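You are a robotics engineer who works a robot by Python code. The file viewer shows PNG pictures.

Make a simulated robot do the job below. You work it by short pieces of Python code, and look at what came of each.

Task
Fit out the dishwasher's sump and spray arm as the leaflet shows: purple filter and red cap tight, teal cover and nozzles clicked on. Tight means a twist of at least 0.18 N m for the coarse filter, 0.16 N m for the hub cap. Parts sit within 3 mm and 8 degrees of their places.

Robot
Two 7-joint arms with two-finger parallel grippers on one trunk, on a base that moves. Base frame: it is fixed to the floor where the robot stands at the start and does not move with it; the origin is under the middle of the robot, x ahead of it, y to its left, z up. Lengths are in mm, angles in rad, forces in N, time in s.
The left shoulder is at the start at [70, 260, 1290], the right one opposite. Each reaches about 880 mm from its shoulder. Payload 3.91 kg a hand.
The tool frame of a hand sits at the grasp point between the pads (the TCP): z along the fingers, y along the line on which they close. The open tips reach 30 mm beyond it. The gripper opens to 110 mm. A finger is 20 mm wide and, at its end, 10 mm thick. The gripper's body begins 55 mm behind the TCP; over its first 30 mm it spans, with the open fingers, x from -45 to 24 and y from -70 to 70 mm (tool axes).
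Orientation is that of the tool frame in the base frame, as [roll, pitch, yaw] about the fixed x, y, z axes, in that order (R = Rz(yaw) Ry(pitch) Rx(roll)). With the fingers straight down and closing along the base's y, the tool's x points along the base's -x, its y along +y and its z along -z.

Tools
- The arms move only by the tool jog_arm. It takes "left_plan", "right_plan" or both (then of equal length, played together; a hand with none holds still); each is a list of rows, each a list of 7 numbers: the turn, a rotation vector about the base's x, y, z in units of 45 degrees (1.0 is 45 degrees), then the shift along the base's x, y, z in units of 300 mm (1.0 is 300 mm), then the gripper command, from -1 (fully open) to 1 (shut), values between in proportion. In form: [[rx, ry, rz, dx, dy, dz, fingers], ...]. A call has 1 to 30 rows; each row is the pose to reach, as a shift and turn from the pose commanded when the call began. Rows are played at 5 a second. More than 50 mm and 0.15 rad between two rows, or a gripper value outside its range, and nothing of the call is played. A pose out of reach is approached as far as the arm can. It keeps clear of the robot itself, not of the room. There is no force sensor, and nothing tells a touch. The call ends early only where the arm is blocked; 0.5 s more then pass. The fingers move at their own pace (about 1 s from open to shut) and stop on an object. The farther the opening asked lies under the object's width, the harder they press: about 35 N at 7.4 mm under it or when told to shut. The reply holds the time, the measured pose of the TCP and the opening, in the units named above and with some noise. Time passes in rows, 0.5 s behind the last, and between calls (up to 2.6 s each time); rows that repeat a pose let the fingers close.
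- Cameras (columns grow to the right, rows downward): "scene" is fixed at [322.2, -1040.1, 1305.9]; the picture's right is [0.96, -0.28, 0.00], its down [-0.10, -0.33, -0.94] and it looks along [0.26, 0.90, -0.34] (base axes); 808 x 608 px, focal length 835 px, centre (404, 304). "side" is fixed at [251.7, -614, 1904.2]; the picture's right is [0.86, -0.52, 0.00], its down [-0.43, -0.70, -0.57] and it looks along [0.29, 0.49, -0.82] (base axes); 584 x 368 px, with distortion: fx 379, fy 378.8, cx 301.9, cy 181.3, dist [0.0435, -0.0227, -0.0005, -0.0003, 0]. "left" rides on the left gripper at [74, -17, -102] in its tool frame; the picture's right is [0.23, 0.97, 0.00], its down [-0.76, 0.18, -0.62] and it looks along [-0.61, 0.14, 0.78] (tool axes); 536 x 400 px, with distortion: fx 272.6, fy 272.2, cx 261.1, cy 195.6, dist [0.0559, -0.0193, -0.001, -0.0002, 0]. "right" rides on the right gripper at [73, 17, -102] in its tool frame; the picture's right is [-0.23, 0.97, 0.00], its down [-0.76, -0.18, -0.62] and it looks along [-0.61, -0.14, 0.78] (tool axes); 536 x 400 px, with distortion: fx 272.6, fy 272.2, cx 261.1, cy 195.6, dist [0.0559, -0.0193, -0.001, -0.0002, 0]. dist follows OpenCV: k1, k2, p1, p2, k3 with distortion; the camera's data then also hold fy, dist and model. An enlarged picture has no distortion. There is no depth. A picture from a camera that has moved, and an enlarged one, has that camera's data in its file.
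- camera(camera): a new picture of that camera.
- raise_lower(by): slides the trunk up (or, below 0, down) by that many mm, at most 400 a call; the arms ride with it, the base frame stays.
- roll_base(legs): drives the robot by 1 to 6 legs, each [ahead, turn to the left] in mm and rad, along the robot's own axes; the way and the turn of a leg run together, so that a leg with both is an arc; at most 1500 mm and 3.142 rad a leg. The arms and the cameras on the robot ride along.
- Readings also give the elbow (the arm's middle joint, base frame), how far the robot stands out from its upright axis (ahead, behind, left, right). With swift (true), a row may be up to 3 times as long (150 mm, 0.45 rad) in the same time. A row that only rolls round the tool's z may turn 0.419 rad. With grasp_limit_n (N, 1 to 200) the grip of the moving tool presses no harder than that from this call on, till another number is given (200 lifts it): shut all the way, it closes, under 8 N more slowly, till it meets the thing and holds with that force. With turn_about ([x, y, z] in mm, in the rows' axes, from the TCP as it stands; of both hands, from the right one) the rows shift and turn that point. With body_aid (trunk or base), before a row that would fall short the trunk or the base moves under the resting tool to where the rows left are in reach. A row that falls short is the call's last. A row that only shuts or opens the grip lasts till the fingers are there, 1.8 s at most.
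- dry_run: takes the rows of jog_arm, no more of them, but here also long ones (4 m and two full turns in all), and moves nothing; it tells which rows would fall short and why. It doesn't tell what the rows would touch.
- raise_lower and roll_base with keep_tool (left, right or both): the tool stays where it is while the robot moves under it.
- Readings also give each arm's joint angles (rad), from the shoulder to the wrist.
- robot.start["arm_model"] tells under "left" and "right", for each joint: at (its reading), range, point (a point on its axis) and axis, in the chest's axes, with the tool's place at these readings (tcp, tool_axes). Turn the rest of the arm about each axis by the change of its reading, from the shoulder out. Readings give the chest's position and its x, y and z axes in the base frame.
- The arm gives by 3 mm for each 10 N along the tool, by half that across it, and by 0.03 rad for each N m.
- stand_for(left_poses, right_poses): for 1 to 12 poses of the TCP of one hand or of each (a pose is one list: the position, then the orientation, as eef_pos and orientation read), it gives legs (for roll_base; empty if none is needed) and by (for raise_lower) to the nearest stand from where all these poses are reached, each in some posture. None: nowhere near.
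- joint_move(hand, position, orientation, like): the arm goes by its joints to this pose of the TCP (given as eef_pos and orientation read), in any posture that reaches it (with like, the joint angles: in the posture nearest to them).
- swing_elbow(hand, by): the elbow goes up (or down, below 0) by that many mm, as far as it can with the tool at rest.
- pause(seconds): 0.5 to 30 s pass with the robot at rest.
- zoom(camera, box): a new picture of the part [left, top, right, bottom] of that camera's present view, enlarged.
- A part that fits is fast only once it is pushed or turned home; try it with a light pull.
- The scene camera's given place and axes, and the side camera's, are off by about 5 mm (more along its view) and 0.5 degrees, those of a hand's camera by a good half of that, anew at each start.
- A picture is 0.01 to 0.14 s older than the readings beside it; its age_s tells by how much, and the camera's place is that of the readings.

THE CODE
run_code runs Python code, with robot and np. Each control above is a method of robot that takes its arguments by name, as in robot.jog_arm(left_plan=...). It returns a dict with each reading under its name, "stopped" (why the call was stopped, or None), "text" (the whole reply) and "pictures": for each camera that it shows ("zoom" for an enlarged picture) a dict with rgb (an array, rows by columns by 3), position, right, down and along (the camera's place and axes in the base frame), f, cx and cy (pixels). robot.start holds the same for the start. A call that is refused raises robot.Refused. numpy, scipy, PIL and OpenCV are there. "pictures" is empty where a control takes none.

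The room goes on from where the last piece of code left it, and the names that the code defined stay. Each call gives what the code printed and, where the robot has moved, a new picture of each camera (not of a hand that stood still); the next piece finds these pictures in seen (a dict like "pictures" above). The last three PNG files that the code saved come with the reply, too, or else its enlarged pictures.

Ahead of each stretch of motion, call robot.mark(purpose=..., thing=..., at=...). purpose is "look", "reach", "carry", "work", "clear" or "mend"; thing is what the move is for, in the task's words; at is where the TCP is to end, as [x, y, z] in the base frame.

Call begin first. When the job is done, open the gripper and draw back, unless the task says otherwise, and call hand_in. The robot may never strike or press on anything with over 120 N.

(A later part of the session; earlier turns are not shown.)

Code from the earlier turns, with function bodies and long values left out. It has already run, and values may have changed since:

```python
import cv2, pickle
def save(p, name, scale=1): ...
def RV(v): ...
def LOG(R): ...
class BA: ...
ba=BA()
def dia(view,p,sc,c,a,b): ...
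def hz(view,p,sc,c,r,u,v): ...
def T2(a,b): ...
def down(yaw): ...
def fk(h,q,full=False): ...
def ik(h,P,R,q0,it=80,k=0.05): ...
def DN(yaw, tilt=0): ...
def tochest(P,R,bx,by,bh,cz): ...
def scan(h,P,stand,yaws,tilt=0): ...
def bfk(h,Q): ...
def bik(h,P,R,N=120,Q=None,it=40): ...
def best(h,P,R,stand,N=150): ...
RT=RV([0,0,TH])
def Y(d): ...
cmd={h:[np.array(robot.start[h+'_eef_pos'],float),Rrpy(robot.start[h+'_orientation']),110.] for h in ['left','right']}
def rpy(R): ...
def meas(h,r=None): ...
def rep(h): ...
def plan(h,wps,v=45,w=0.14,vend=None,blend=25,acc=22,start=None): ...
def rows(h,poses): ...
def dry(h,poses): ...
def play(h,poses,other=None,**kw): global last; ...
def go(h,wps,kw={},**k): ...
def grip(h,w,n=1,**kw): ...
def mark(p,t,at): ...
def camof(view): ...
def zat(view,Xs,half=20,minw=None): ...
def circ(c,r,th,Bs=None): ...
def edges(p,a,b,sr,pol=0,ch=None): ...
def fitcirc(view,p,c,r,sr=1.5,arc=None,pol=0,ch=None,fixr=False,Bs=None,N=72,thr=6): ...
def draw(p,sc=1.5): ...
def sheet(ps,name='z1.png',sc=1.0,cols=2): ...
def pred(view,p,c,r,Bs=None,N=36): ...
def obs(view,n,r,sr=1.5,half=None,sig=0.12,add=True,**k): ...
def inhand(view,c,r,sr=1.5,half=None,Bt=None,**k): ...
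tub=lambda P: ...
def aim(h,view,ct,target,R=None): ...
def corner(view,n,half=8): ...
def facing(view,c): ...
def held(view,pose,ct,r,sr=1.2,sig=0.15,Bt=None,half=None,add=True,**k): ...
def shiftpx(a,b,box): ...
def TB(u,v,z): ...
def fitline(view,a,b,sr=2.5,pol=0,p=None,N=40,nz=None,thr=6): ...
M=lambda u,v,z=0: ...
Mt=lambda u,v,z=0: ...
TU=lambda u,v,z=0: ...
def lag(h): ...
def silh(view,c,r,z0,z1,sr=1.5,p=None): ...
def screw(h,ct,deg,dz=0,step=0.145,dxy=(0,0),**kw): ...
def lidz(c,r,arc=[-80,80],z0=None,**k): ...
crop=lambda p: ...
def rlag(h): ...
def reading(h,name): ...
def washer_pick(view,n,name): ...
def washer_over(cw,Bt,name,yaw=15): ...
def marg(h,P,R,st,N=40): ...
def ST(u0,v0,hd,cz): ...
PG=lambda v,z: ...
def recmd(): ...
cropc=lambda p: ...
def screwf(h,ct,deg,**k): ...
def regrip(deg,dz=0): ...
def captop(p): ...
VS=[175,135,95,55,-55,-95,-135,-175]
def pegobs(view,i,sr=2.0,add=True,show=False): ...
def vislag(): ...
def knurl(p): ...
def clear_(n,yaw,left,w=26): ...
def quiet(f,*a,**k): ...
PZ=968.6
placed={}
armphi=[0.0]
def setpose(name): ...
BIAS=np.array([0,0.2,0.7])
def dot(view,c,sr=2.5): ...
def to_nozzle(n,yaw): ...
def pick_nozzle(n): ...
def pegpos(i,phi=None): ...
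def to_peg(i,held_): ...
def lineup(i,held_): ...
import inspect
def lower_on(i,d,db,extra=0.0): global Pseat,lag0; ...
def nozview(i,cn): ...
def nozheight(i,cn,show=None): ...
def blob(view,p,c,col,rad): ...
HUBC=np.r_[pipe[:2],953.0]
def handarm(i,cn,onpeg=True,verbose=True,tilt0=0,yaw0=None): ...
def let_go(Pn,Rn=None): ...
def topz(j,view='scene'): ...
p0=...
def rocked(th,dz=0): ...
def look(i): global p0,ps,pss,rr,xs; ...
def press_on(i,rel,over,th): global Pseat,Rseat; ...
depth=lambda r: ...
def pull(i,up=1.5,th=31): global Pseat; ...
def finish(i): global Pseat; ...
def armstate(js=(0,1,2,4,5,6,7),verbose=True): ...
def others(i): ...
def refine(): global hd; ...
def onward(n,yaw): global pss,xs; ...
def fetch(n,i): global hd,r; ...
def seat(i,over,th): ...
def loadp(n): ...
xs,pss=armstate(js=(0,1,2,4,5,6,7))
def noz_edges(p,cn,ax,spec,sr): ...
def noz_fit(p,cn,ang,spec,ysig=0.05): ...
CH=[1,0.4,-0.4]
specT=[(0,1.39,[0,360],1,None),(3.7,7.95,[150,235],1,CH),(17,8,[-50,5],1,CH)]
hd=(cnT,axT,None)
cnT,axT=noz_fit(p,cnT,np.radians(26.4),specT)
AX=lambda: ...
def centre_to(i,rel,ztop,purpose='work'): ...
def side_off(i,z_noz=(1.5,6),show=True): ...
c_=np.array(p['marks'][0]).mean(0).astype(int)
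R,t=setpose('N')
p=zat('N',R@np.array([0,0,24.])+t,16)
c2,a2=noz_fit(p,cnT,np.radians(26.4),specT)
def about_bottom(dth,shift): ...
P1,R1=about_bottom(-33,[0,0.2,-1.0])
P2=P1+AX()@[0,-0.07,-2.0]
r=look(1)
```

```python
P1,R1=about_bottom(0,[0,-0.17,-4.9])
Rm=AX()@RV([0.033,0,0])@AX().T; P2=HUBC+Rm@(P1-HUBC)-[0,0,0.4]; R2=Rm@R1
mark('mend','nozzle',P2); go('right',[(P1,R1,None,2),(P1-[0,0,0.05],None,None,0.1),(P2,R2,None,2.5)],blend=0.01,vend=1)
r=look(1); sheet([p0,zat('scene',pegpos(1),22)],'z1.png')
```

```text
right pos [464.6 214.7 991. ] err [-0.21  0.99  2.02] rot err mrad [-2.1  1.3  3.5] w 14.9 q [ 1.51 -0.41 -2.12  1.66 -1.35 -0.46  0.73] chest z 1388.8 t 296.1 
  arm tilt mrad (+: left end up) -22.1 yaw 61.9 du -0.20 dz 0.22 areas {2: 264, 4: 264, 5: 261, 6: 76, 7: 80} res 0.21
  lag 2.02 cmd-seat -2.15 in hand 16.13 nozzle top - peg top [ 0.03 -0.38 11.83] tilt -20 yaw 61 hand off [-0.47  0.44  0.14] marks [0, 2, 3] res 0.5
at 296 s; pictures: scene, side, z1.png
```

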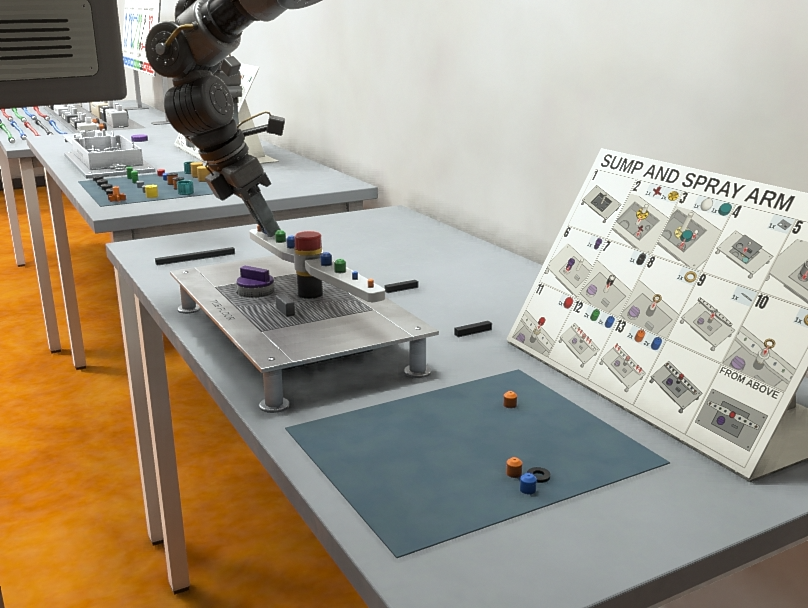

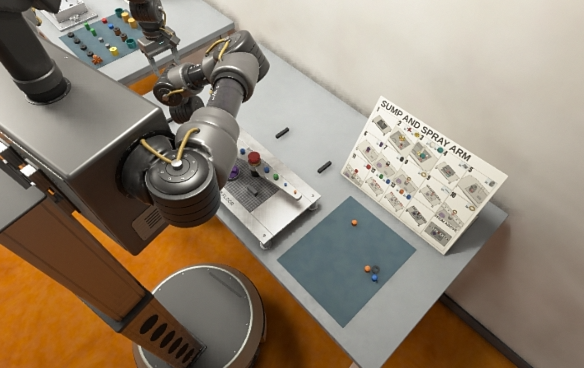

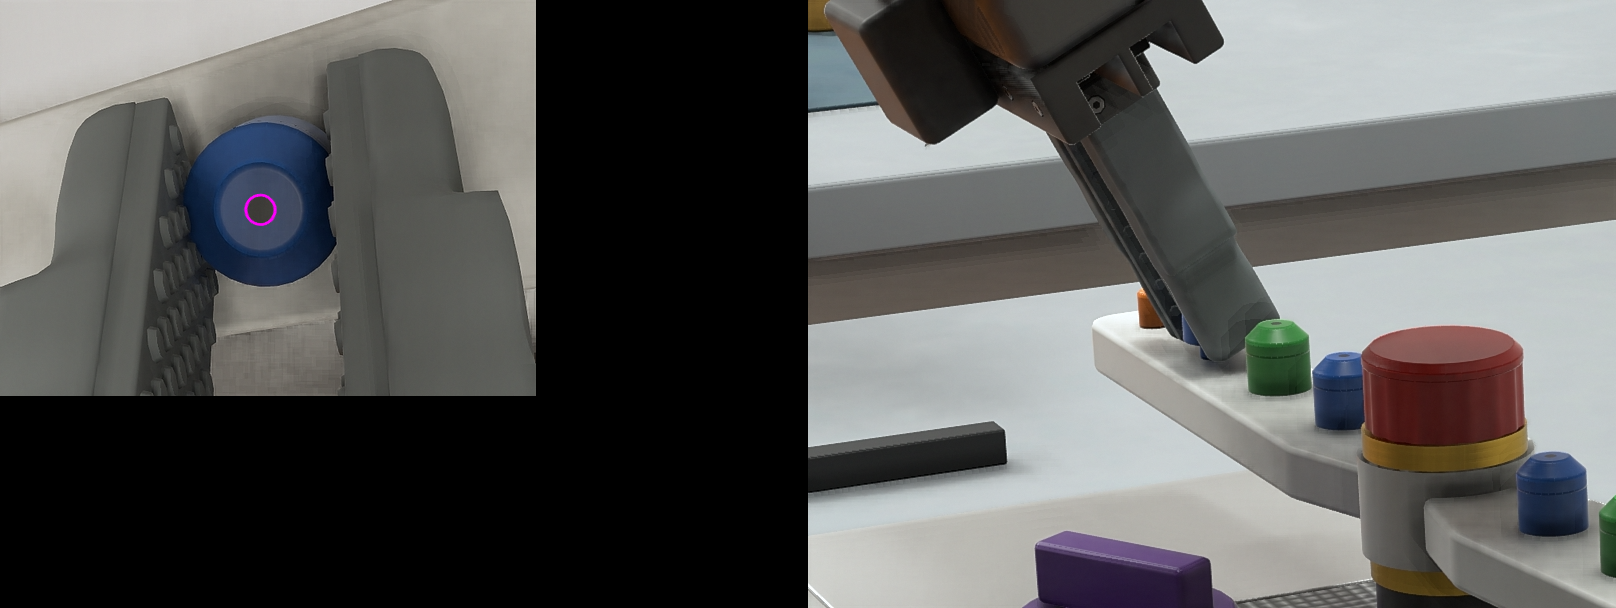

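```python
mark('mend','nozzle',cmd['right'][0]); grip('right',25)
xs,pss=armstate(js=(2,4,5,6,7)); armphi[0]=xs[1]/1000
pb=zat('scene',pegpos(1),22)
R,t=setpose('N'); f,p=dot('N',pegpos(1)+[0,0,8.5]); print(f and (RT.T@(f['c']-pegpos(1)),f['r']))
sheet([p,pb],'z1.png')
```

```text
right pos [463.9 214.  988.9] err [-0.91  0.29 -0.08] rot err mrad [-2.1  1.3  3.5] w 24.9 q [ 1.51 -0.41 -2.12  1.67 -1.36 -0.46  0.73] chest z 1388.8 t 296.9 
  arm tilt mrad (+: left end up) -4.0 yaw 60.2 du -0.16 dz -0.10 areas {2: 266, 4: 266, 5: 263, 6: 77, 7: 80} res 0.18
(array([ 0.11, -0.27,  8.5 ]), np.float64(1.4))
at 297 s; pictures: scene, right, side, z1.png
```

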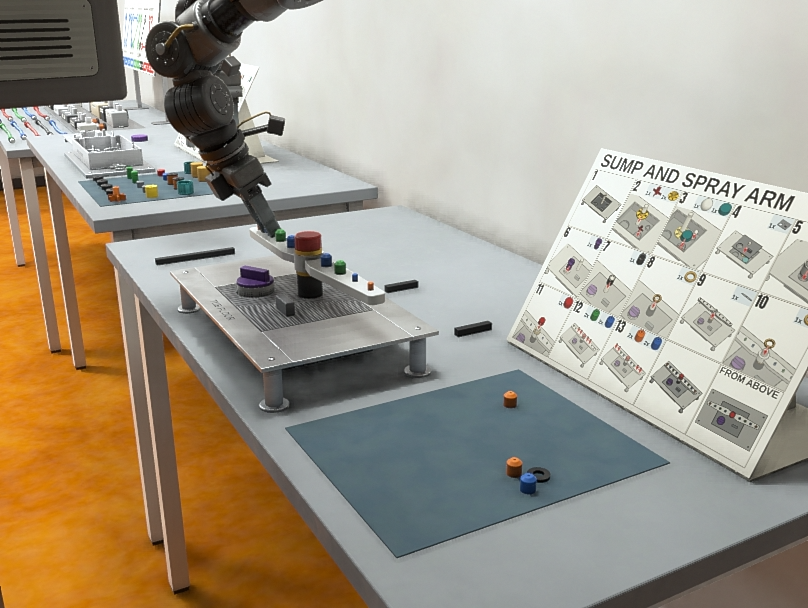

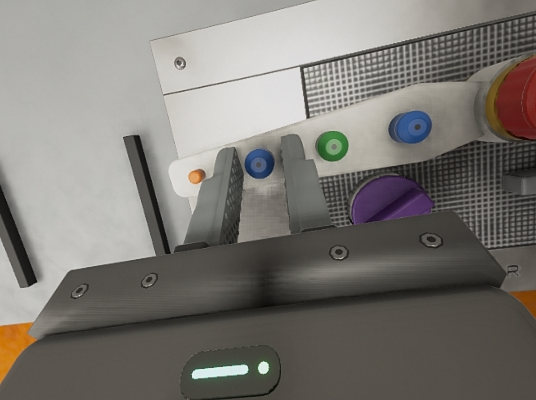

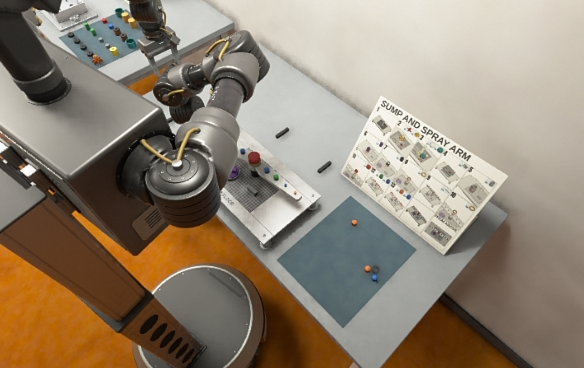

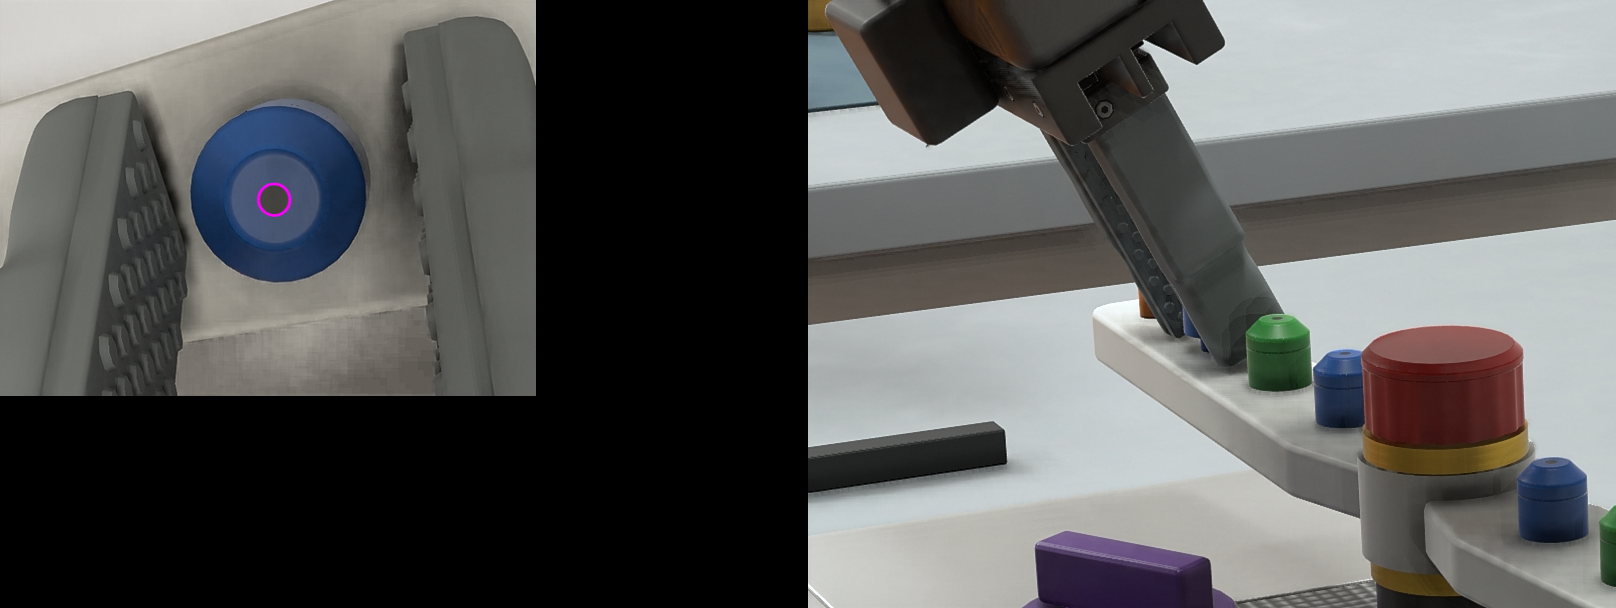

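```python
R0=cmd['right'][1]; P0=cmd['right'][0].copy(); Ru=RV([0,0,armphi[0]*0.5])@DN(Y(180))
top=pegpos(1)+RT@[xs[2],0,0]+[0,0,11.8]; Tq=top-Ru@[0,0,15.5]-BIAS
Rm=RV(LOG(Ru@R0.T)*0.1)@R0
pl=plan('right',[(P0+(Tq-P0)*[0.1,0.1,0]+[0,0,4],Rm,None,5),(Tq,Ru,None,25)],blend=3,v=25,w=0.11)
for q_ in pl: print(RT.T@(q_[0]+BIAS+q_[1]@[0,0,24]-top), [round((q_[0]+BIAS+q_[1]@[x_,0,30])[2]-958.4,1) for x_ in(-10,10)])
mark('mend','nozzle',Tq); play('right',pl)
hd=(np.array([0,0,15.5]),np.array([0,0,-1.]),None)
xs,pss=armstate(js=(2,4,5,6,7)); armphi[0]=xs[1]/1000
rr,x,p0,ps=handarm(1,hd[0],False,tilt0=xs[0],yaw0=xs[1])
R,t=setpose('N'); p=zat('N',R@np.array([0,0,24.])+t,16)
cnU,axU=noz_fit(p,np.array([0,0,15.5]),0,[(0,1.39,[0,360],1,None),(3.7,7.95,[110,250],1,CH),(17,8,[-70,-30,30,70],1,CH)],ysig=5); p['pred']=p['lines']
sheet([p,zat('scene',pegpos(1),22)],'z1.png')
```

```text
[  1.16  -0.91 -10.58] [np.float64(1.7), np.float64(10.2)]
[ 1.13 -0.87 -9.09] [np.float64(3.4), np.float64(11.5)]
[ 1.05 -0.75 -8.87] [np.float64(4.0), np.float64(11.1)]
[ 0.81 -0.53 -9.08] [np.float64(4.6), np.float64(9.7)]
[ 0.5  -0.31 -9.03] [np.float64(5.5), np.float64(8.5)]
[ 0.17 -0.1  -8.73] [np.float64(6.8), np.float64(7.8)]
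[ 0.   0.  -8.5] [np.float64(7.5), np.float64(7.5)]
right pos [472.6 216.3 995.7] err [-1.2 -0.7  0.5] rot err mrad [ 1.4 -3.8  0.3] w 24.6 q [ 1.5  -0.21 -1.96  1.5  -1.2  -0.05  0.3 ] chest z 1388.9 t 298.6 
  arm tilt mrad (+: left end up) -0.7 yaw 59.6 du -0.14 dz -0.40 areas {2: 259, 4: 271, 5: 262, 6: 76, 7: 82} res 0.15
  lag 0.50 cmd-seat 4.07 in hand 15.50 nozzle top - peg top [ 0.73 -0.65 12.86] tilt -2 yaw 60 hand off [0.78 0.75 0.74] marks [0, 2, 3] res 1.0
  dot [ 0.54  1.13 15.67] tilt deg 0.07 side 1.58 bottom [ 0.52  0.66 32.66] median px 0.15
at 299 s; pictures: scene, right, side, z1.png
```

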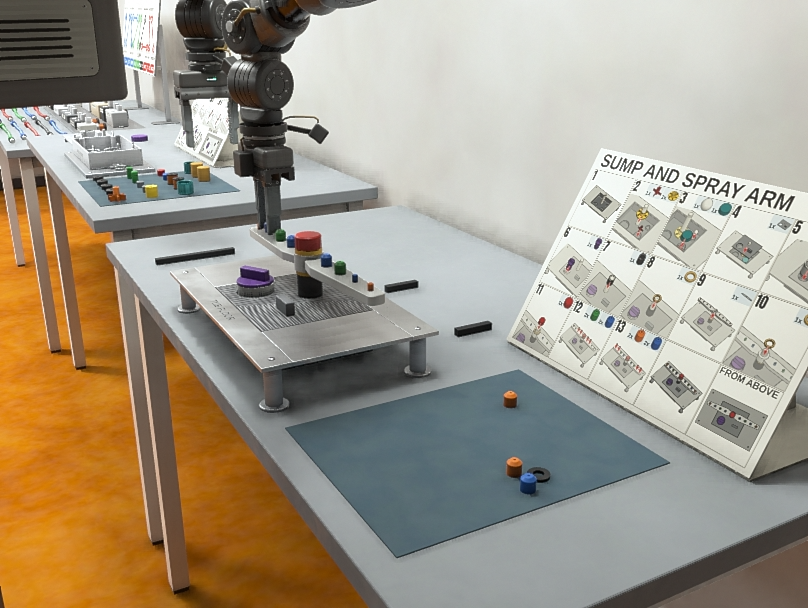

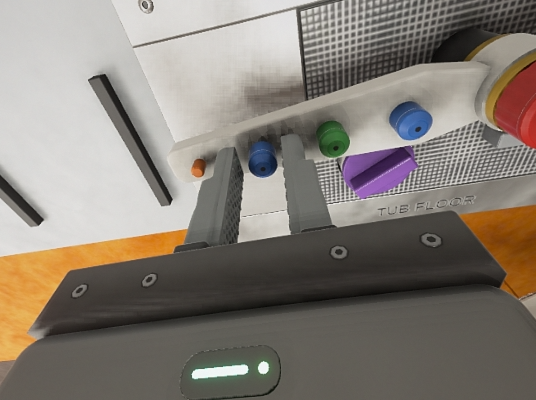

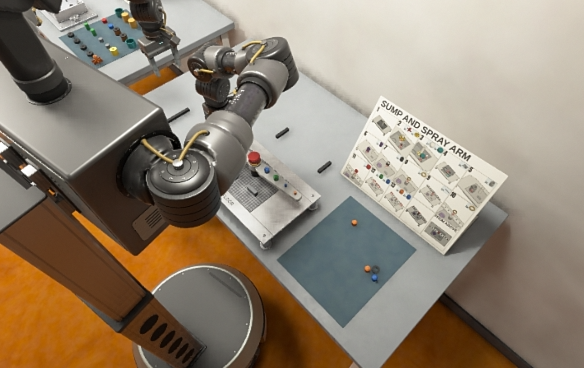

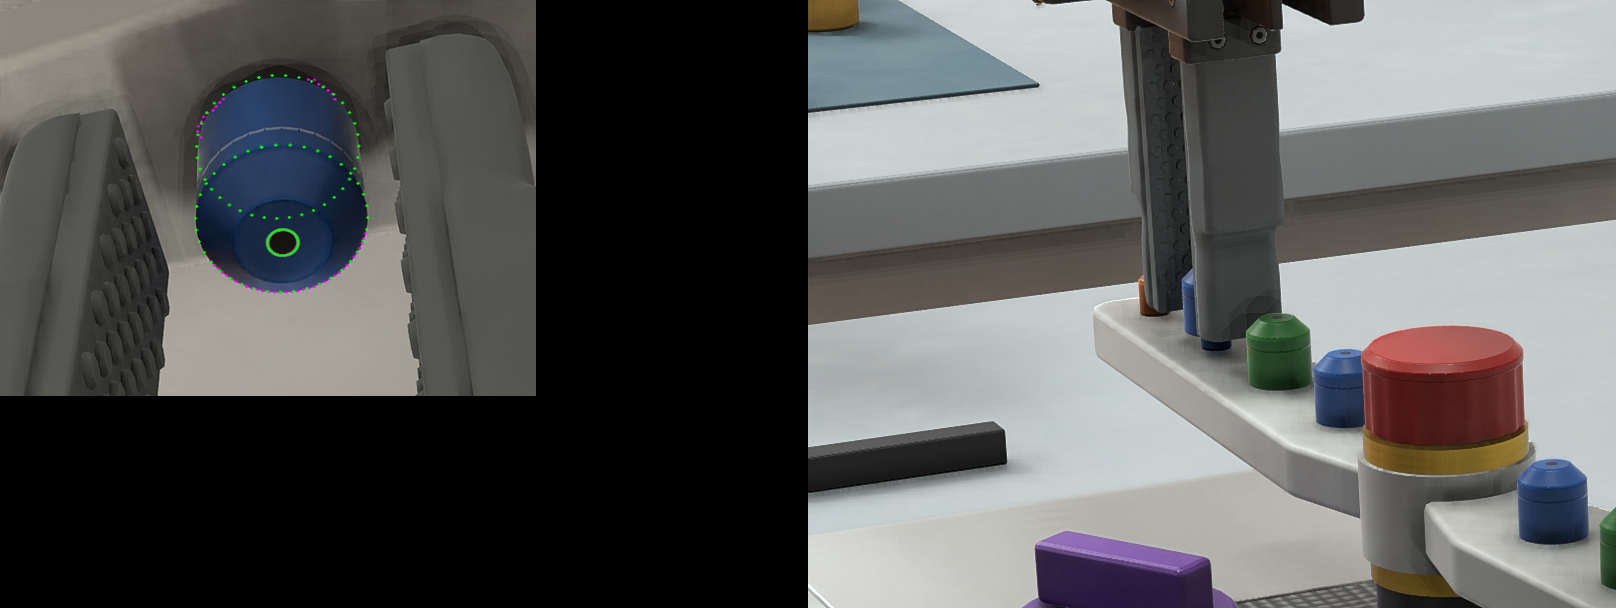

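```python
P=cmd['right'][0]+cmd['right'][1]@[0.2,0.75,0.9]
mark('mend','nozzle',P); play('right',[[P,cmd['right'][1],22],[P,cmd['right'][1],0]])
R,t=setpose('N'); p=zat('N',R@np.array([0,0,24.])+t,16)
specU=[(0,1.39,[0,360],1,None),(3.7,7.95,[150,215],1,CH),(17,8,[-55,-35,35,60],1,CH)]
cnU,axU=noz_fit(p,np.array([0.2,-0.07,15.3]),0,specU); p['pred']=p['lines']; hd=(cnU,axU,None)
r=look(1); print(depth(r)); sheet([p,zat('scene',pegpos(1),22)],'z1.png')
```

```text
right pos [473.4 217.1 995.8] err [-0.77  0.78  1.5 ] rot err mrad [ 1.4 -3.8  0.3] w 14.8 q [ 1.5  -0.21 -1.96  1.5  -1.2  -0.05  0.3 ] chest z 1388.8 t 299.3 
  dot [-0.43 -0.05 16.43] tilt deg 0.72 side 0.36 bottom [-0.64 -0.16 33.43] median px 0.06
  arm tilt mrad (+: left end up) -2.4 yaw 58.7 du -0.23 dz -0.35 areas {2: 259, 4: 271, 5: 262, 6: 76, 7: 83} res 0.14
  lag 1.50 cmd-seat 3.17 in hand 16.43 nozzle top - peg top [-0.44 -0.21 10.94] tilt -2 yaw 58 hand off [0.44 0.08 0.21] marks [0, 2, 3] res 0.8
11.648379125673038
at 299 s; pictures: scene, right, side, z1.png
```

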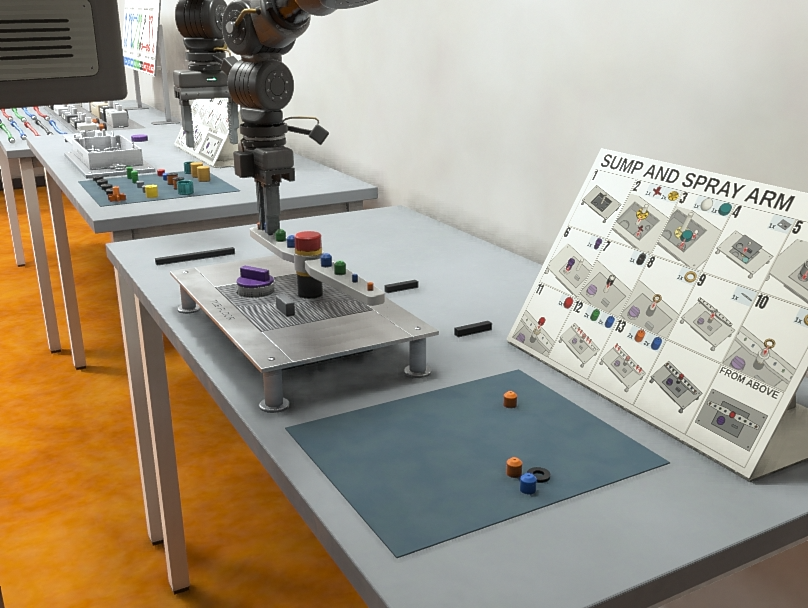

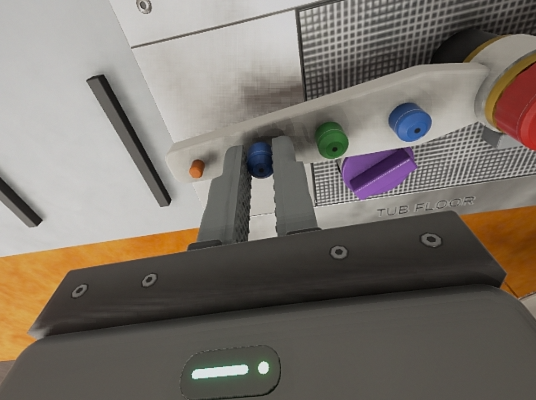

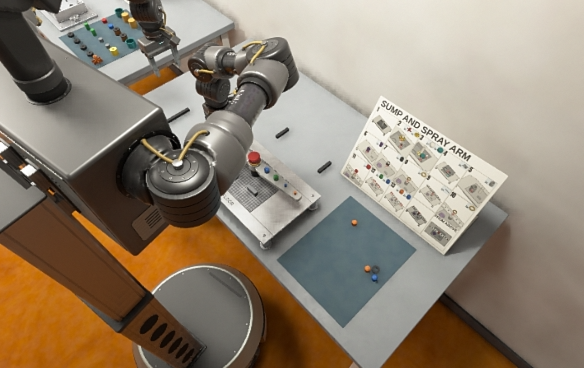

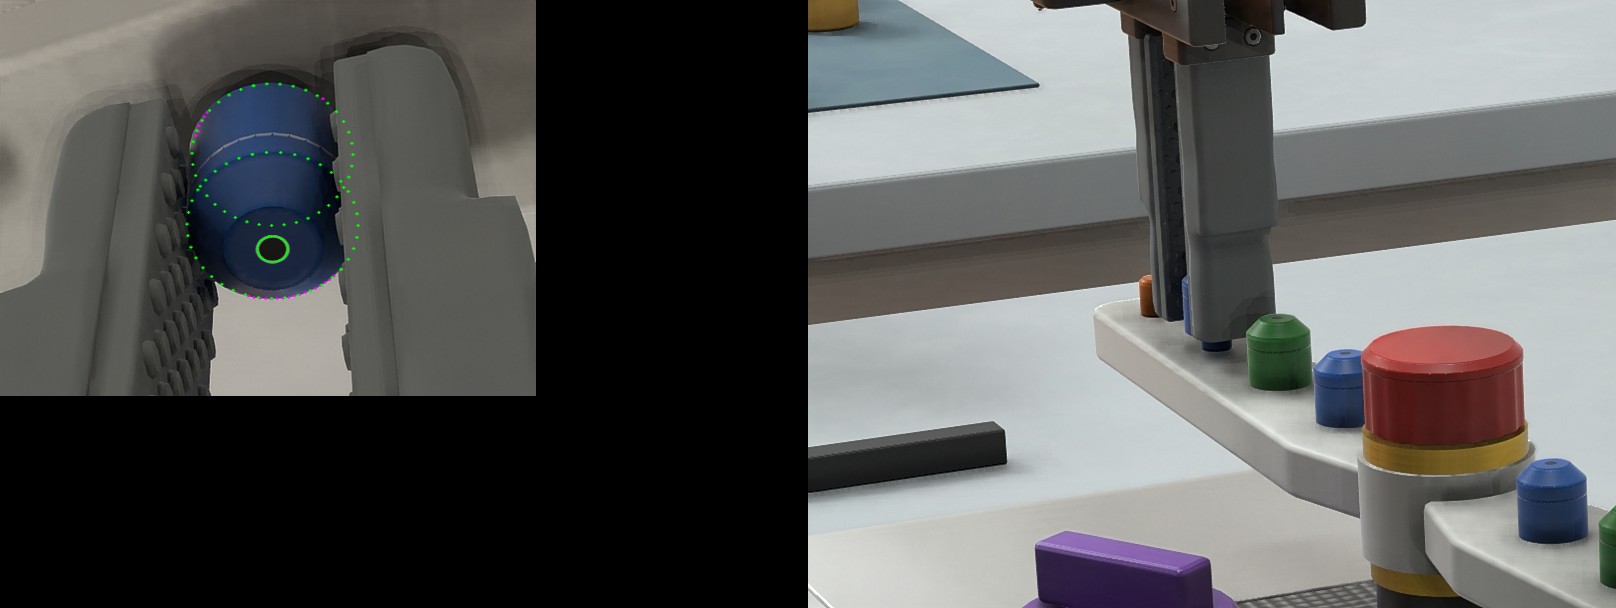

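```python
def rocked(th,dz=0):
    A=RT@RV([0,0,Yseat/1000]); Rm=A@RV([th/1000,0,0])@A.T; return HUBC+Rm@(Pseat-HUBC+[0,0,dz]),Rm@Rseat
def set_seat(dep):
    global Pseat,Rseat,Yseat
    Yseat=xs[1]; Rm=AX()@RV([-xs[0]/1000,0,0])@AX().T
    Pseat=HUBC+Rm@(cmd['right'][0]-HUBC)-[0,0,dep-6.9]; Rseat=Rm@cmd['right'][1]
def press_home(i,dep,over,th,purpose='work'):
    s=-np.sign(VS[i]); set_seat(dep); Pa,Ra=rocked(s*max(34,abs(xs[0])),dep-6.9-0.5); Pb,Rb=rocked(s*th,-over)
    mark(purpose,'nozzle',Pb); return go('right',[(Pa,Ra,None,3),(Pb,Rb,None,2.2)],blend=0.5,vend=1.5)
press_home(1,depth(r),2.8,44); look(1); print(depth(rr)); sheet([p0,zat('scene',pegpos(1),22)],'z1.png')
```

```text
right pos [473.6 217.4 986. ] err [-0.23 -0.15  4.86] rot err mrad [ 0.7 -2.7  0.2] w 14.8 q [ 1.48 -0.24 -1.98  1.44 -1.22 -0.03  0.28] chest z 1387.7 t 301.1 
  arm tilt mrad (+: left end up) -39.5 yaw 60.4 du -0.25 dz 0.33 areas {2: 258, 4: 267, 5: 255, 6: 77, 7: 83} res 0.2
  lag 4.86 cmd-seat -8.73 in hand 16.43 nozzle top - peg top [-0.4  -0.06  6.3 ] tilt -43 yaw 59 hand off [0.19 0.8  0.93] marks [0, 2, 3] res 0.6
6.939990615026525
at 301 s; pictures: scene, right, side, z1.png
```

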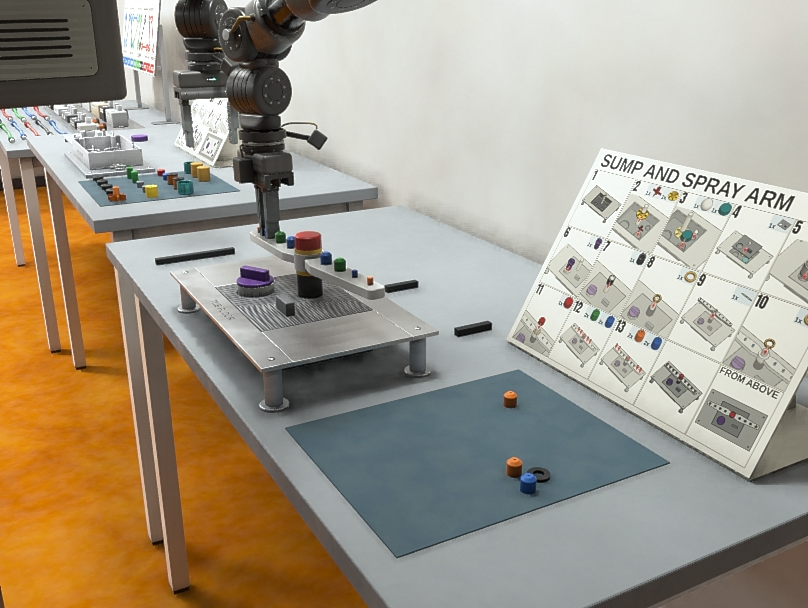

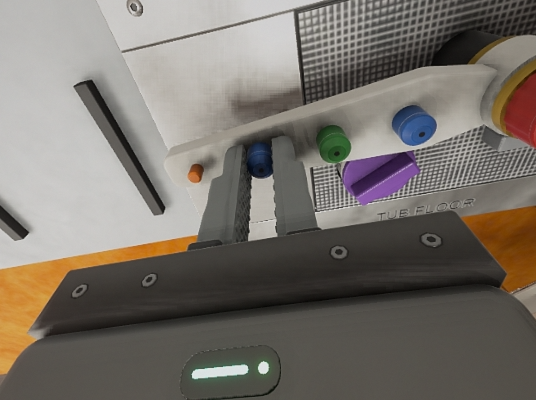

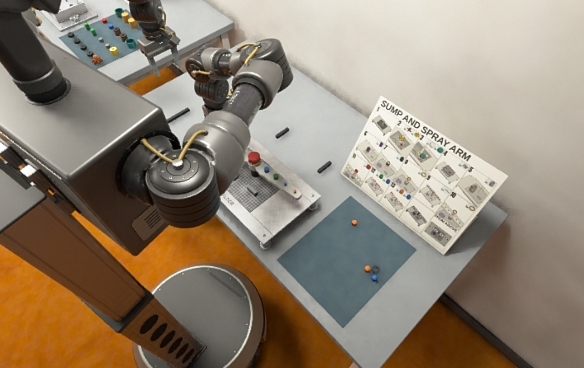

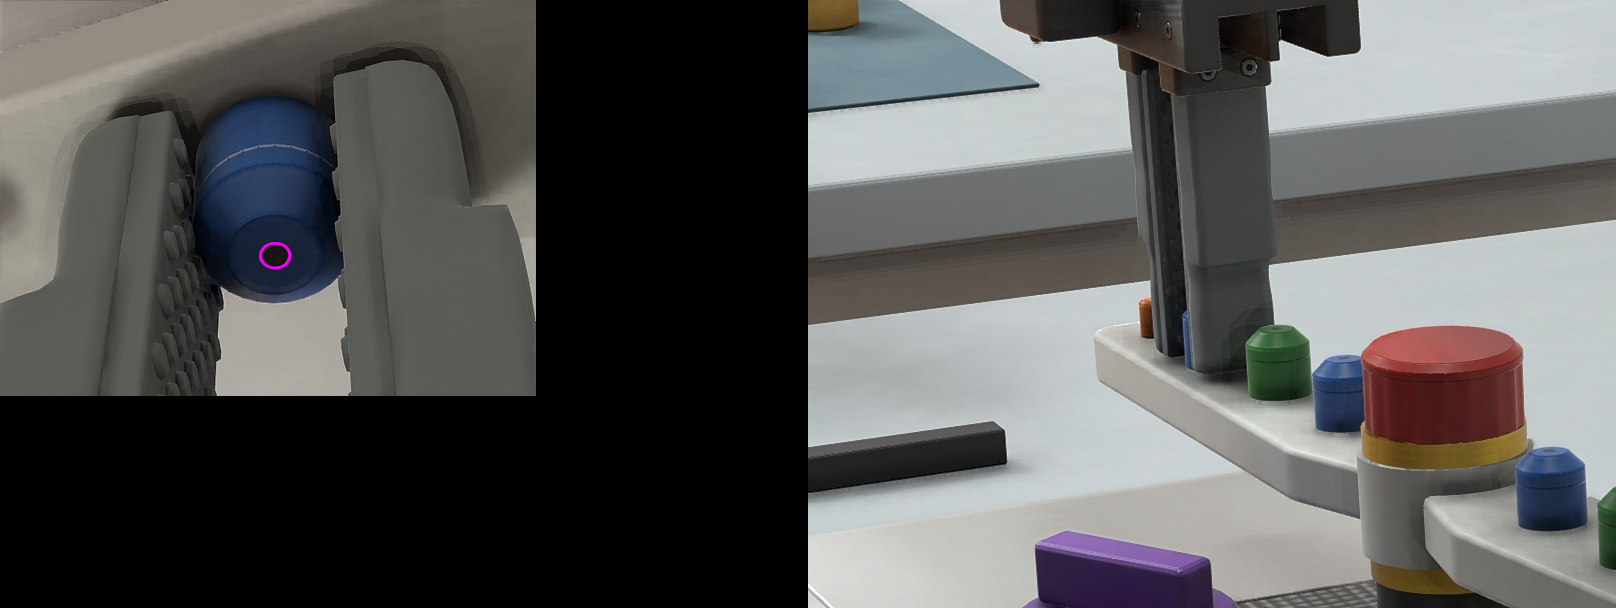

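```python
def unyaw():
    global Pseat,Rseat,Yseat
    Rz=RV([0,0,-xs[1]/1000]); Pseat=HUBC+Rz@(Pseat-HUBC); Yseat=0
    if abs(xs[1])>20: Rseat=Rz@Rseat
def finish(i,up=1.4,th=34):
    s=np.sign(VS[i]); d0=depth(rr); wps=[]
    if abs(xs[1])>10: wps.append(rocked(-s*22)+(None,4))
    big=abs(xs[1])>10; unyaw()
    if big: wps.append(rocked(s*15)+(None,4))
    Pa,Ra=rocked(s*th,up); mark('work','nozzle',Pa); go('right',wps+[(Pa,Ra,None,4)],blend=1.5,vend=1.5)
    d1=depth(look(i)); print('depth pressed %.2f pulled %.2f'%(d0,d1))
    if abs(d1-d0)>0.35 or xs[0]*s<28 or d1>7.4: print('NOT CONFIRMED'); sheet([p0]+ps,'z1.png',0.7,3); return False
    unyaw(); let_go(Pseat,Rseat); placed[i]=975.4; return True
for j in placed: placed[j]=975.4
if finish(1): onward('b3',225)
```

```text
right pos [482.7 217.6 995.7] err [ 0.36  0.73 -0.1 ] rot err mrad [ 1.8 -2.8 -2.3] w 14.8 q [ 1.49 -0.17 -1.94  1.52 -1.18 -0.08  0.33] chest z 1387.7 t 303.4 
  arm tilt mrad (+: left end up) 32.9 yaw 0.5 du -0.11 dz 0.27 areas {2: 256, 4: 273, 5: 264, 6: 78, 7: 82} res 0.11
  lag -0.10 cmd-seat 5.93 in hand 16.43 nozzle top - peg top [-0.46 -0.06  6.1 ] tilt 35 yaw -3 hand off [ 0.08  0.26 -0.16] marks [0, 2, 3] res 0.6
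depth pressed 6.94 pulled 6.83
right pos [481.6 219.  992.3] err [-0.51  0.77  2.43] rot err mrad [-0.1  1.9 -0.3] w 23.8 q [ 1.48 -0.2  -1.95  1.47 -1.2  -0.05  0.32] chest z 1388.4 t 304.7 
dry 19 every row is in reach
right pos [ 643.4 -385.1  902.7] err [ 1.19 -0.03 -0.07] rot err mrad [1.4 2.2 1. ] w 25.7 q [ 1.37  1.29 -2.18  1.68 -0.77 -0.13 -1.81] chest z 1383.4 t 309.2 
  arm tilt mrad (+: left end up) 0.3 yaw 0.9 du -0.13 dz -0.10 areas {0: 86, 1: 264, 2: 258, 4: 271, 5: 262, 6: 78, 7: 81} res 0.06
[(np.float64(975.46), np.float64(0.03), 1.0, np.float64(1.33)), (np.float64(975.34), np.float64(0.02), 1.0, np.float64(1.33)), (np.float64(975.33), np.float64(0.1), 0.94, np.float64(1.43)), (np.float64(975.33), np.float64(0.15), 1.0, np.float64(1.35)), (np.float64(975.15), np.float64(0.23), 0.93, np.float64(1.49))]
[ 0.71 -0.07  0.  ]
at 309 s; pictures: scene, right, side, z1.png
```

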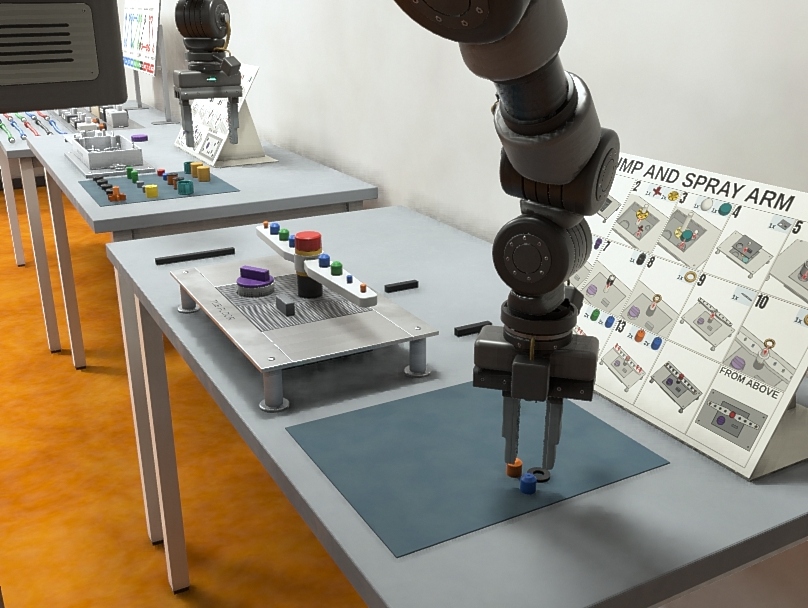

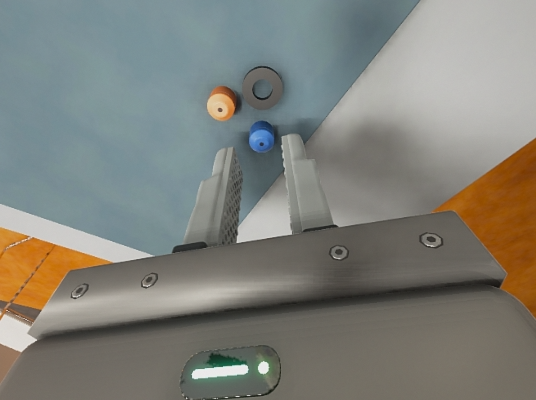

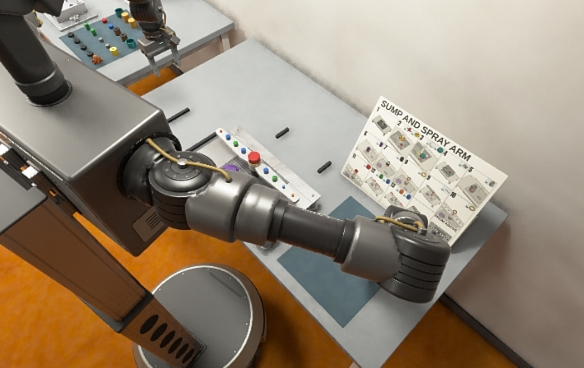

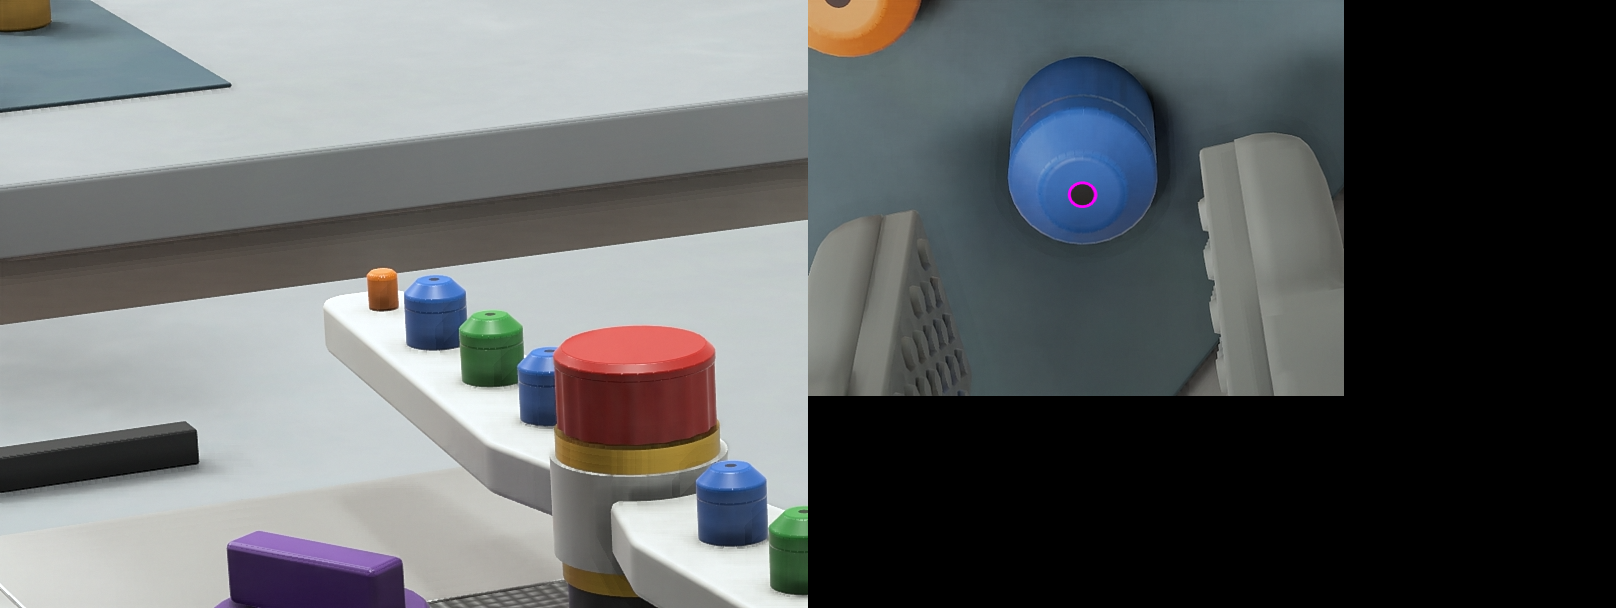

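```python
exec(inspect.getsource(pick_nozzle).replace('c[2]+16.3','c[2]+15.6').replace('def pick_nozzle','def pick2'))
exec(inspect.getsource(to_peg).replace('pegpos(i)+[0,0,6]','pegpos(i)+[0,0,3.5]').replace('Tq-[0,0,16]','Tq-[0,0,13]').replace('def to_peg','def to_peg2').replace('(Tq-[0,0,22],)','(Tq-[0,0,25],)'))
def fitheld():
    global hd
    R,t=setpose('N'); p=zat('N',R@np.array([0,0,24.])+t,16); ch={'o':[-0.3,0.2,1],'b':[1,0.4,-0.4],'g':[0.8,-0.2,0.8]}[colnow]
    c,a=noz_fit(p,hd[0],0,[(0,1.39,[0,360],1,None),(3.7,7.95,[150,215],1,ch),(17,8,[-55,-35,35,60],1,ch)]); p['pred']=p['lines']; return c,a,p
def fetch(n,i):
    global hd,r,colnow
    colnow=n[0]; hd=pick2(n)
    if hd is None: return False
    refine(); hd=(hd[0],np.array([0,0,-1.]),None)
    if not to_peg2(i,hd): return False
    r=look(i); d,db,pT,cn2=lineup(i,hd); c,a,p=fitheld(); sheet([pT,p]+ps,'z1.png',0.7,3); return True
fetch('b3',6)
```

```text
b3 seen off [ 0.71 -0.07  0.  ]
right pos [ 643.1 -385.3  875.2] err [ 0.79 -0.04  2.07] rot err mrad [2.5 3.9 1. ] w 25.7 q [ 1.28  1.24 -2.19  1.61 -0.68 -0.12 -1.82] chest z 1383.4 t 310.1 
right pos [ 643.  -385.2  875.2] err [0.69 0.06 2.07] rot err mrad [ 1.4 -5.2  1. ] w 14.8 q [ 1.28  1.24 -2.19  1.62 -0.68 -0.13 -1.82] chest z 1383.4 t 310.7 
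in hand [-1.15 -0.12 16.88]
  dot [-1.15 -0.12 16.88] -> [-1.01 -0.09 16.66]
dry 16 every row is in reach
right pos [ 540.   -44.3 1007. ] err [-1.25  0.14  1.94] rot err mrad [-0.1 -2.1  2.4] w 14.8 q [ 1.51  0.52 -1.98  2.18 -1.23 -0.29  0.24] chest z 1386.1 t 313.9 
  arm tilt mrad (+: left end up) 0.7 yaw 0.7 du -0.16 dz -0.14 areas {0: 87, 1: 265, 2: 257, 4: 273, 7: 83} res 0.07
  lag 1.94 cmd-seat 15.19 in hand 16.66 nozzle top - peg top [ 0.04  0.46 21.22] tilt 2 yaw -2 hand off [ 0.31  0.19 -0.24] marks [4, 5, 7] res 0.5
marks [4, 5, 7] res 0.8 arm mrad -0.5 in hand [-1.05 -0.13 16.66] nozzle-peg (tub axes) [-0.03  0.39  4.12] by peg foot [0.28 0.25 4.12]
  dot [-0.84 -0.09 16.38] tilt deg 0.58 side 0.11 bottom [-1.01 -0.12 33.37] median px 0.07
at 314 s; pictures: scene, right, side, z1.png
```

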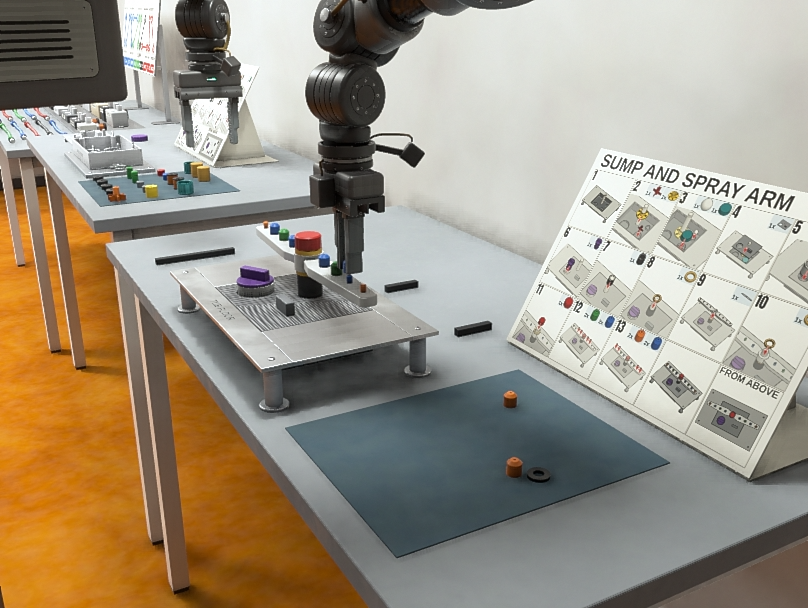

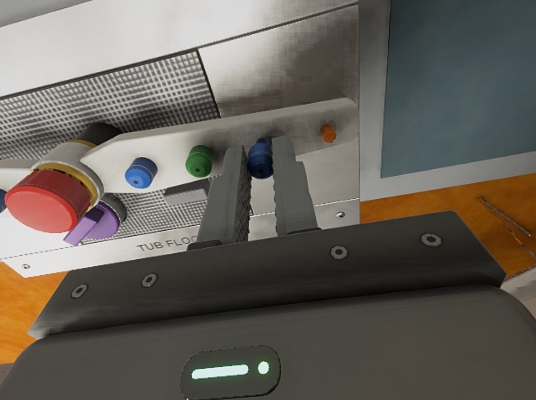

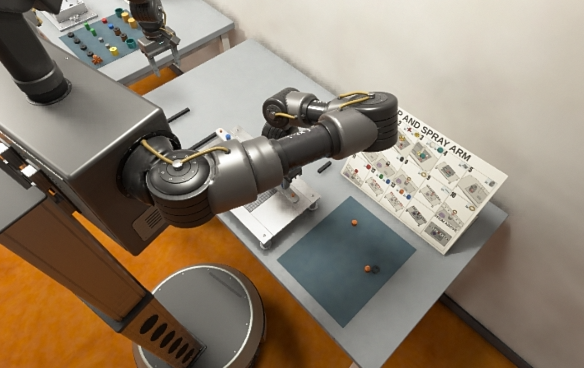

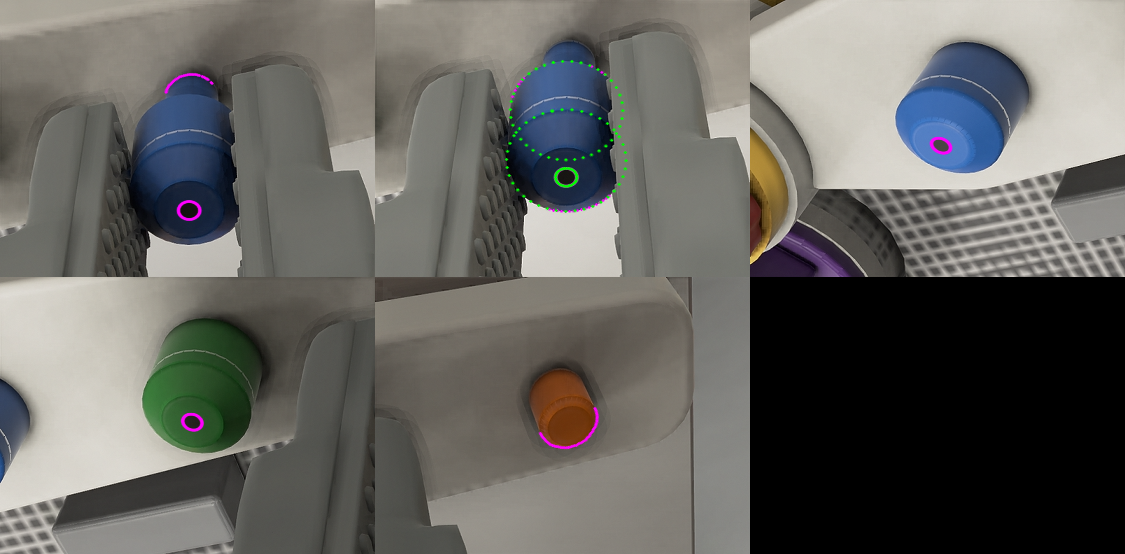

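```python
U0=-0.22
def aim(i): return np.array([U0,-0.08+0.12*np.sign(VS[i])])
def near(i,rel,ztop=17.6):
    P0=cmd['right'][0].copy(); P=P0-AX()@(rel-np.r_[aim(i),ztop]); mark('work','nozzle',P-[0,0,11])
    return go('right',[(np.r_[P[:2],P0[2]-(P0[2]-P[2])/2],None,None,2.5),(P,None,None,2.5)],blend=0.7,vend=1.2)
def enter(i,rel,push=2.6,gain=1.0):
    """from just over the peg: touch it, follow the arm's rock to its stop, and slide on with a few N"""
    global Pseat,Rseat,Yseat
    s=-np.sign(VS[i]); Yseat=xs[1]; Rseat=cmd['right'][1].copy(); e=(rel[:2]-aim(i))*gain
    Pseat=cmd['right'][0]-AX()@[e[0],e[1],rel[2]-6.7]
    Pa=Pseat+[0,0,9.3]; Pb,Rb=rocked(s*34,9.0); Pc,Rc=rocked(s*34,9.0-push)
    mark('work','nozzle',Pseat); return go('right',[(Pa,None,None,1.5),(Pb,Rb,None,2.5),(Pc,Rc,None,1.6)],blend=0.3,vend=1.2)
near(6,r); r=look(6); sheet([p0],'z1.png')
```

```text
right pos [ 540.5  -45.1 1003.1] err [-0.64  0.04  1.66] rot err mrad [-0.6 -0.1  2.4] w 14.8 q [ 1.5   0.52 -1.98  2.18 -1.23 -0.3   0.24] chest z 1386.1 t 314.6 
  arm tilt mrad (+: left end up) 0.7 yaw 0.8 du -0.16 dz -0.14 areas {0: 87, 1: 265, 2: 258, 4: 272, 7: 83} res 0.07
  lag 1.66 cmd-seat 11.57 in hand 16.66 nozzle top - peg top [-0.36 -0.18 17.72] tilt 3 yaw -1 hand off [ 0.04  0.29 -0.08] marks [4, 5, 7] res 0.5
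at 315 s; pictures: scene, right, side, z1.png
```

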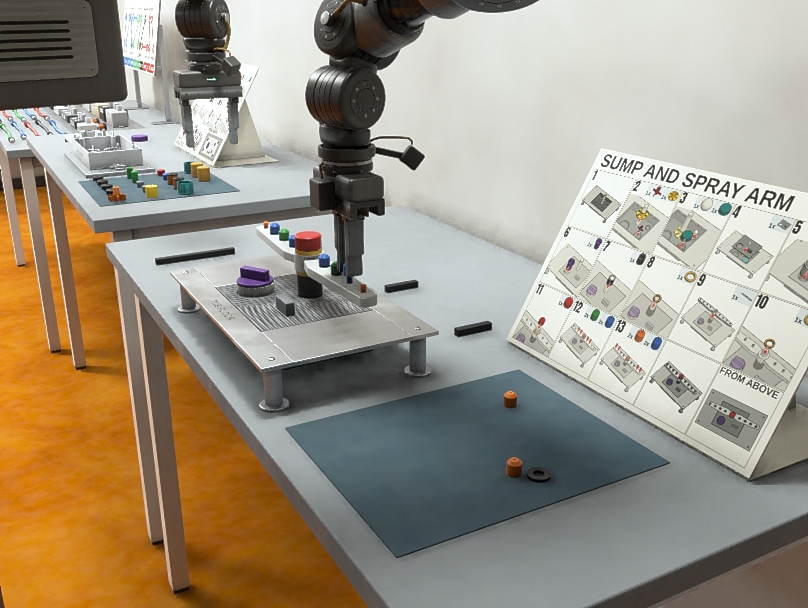

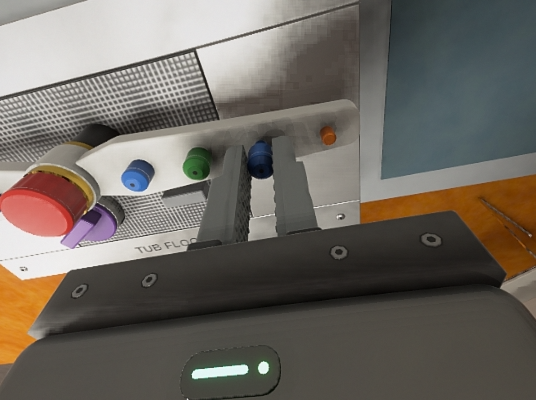

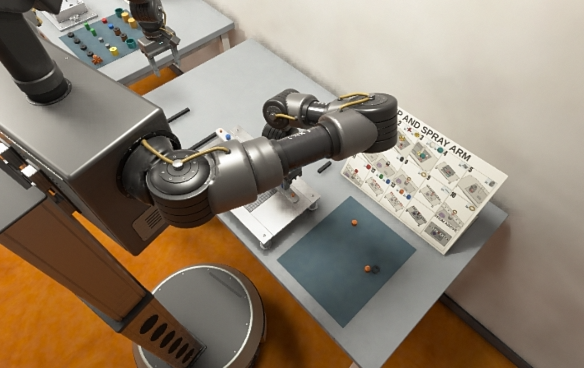

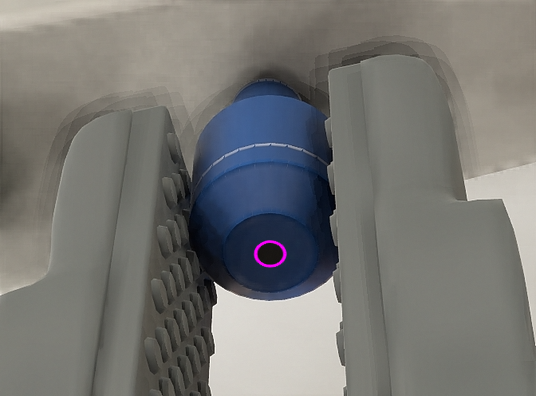

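```python
enter(6,r); r=look(6); print(depth(r)); c,a,p=fitheld(); sheet([p,zat('scene',pegpos(6),22)],'z1.png')
```

```text
right pos [541.8 -47.  994.4] err [ 0.21 -0.49  2.23] rot err mrad [6.4 1.4 2.4] w 14.8 q [ 1.47  0.56 -1.98  2.17 -1.19 -0.33  0.18] chest z 1388.1 t 316.5 
  arm tilt mrad (+: left end up) 34.4 yaw -0.6 du -0.13 dz 0.44 areas {0: 88, 1: 270, 2: 261, 4: 274, 7: 84} res 0.1
  lag 2.23 cmd-seat 1.75 in hand 16.66 nozzle top - peg top [-0.19 -0.08 13.74] tilt 38 yaw -1 hand off [-0.25  0.55  0.03] marks [4, 5, 7] res 0.7
14.045305965029147
  dot [-0.75 -0.07 16.25] tilt deg 0.51 side -0.02 bottom [-0.9  -0.07 33.25] median px 0.08
at 317 s; pictures: scene, right, side, z1.png
```

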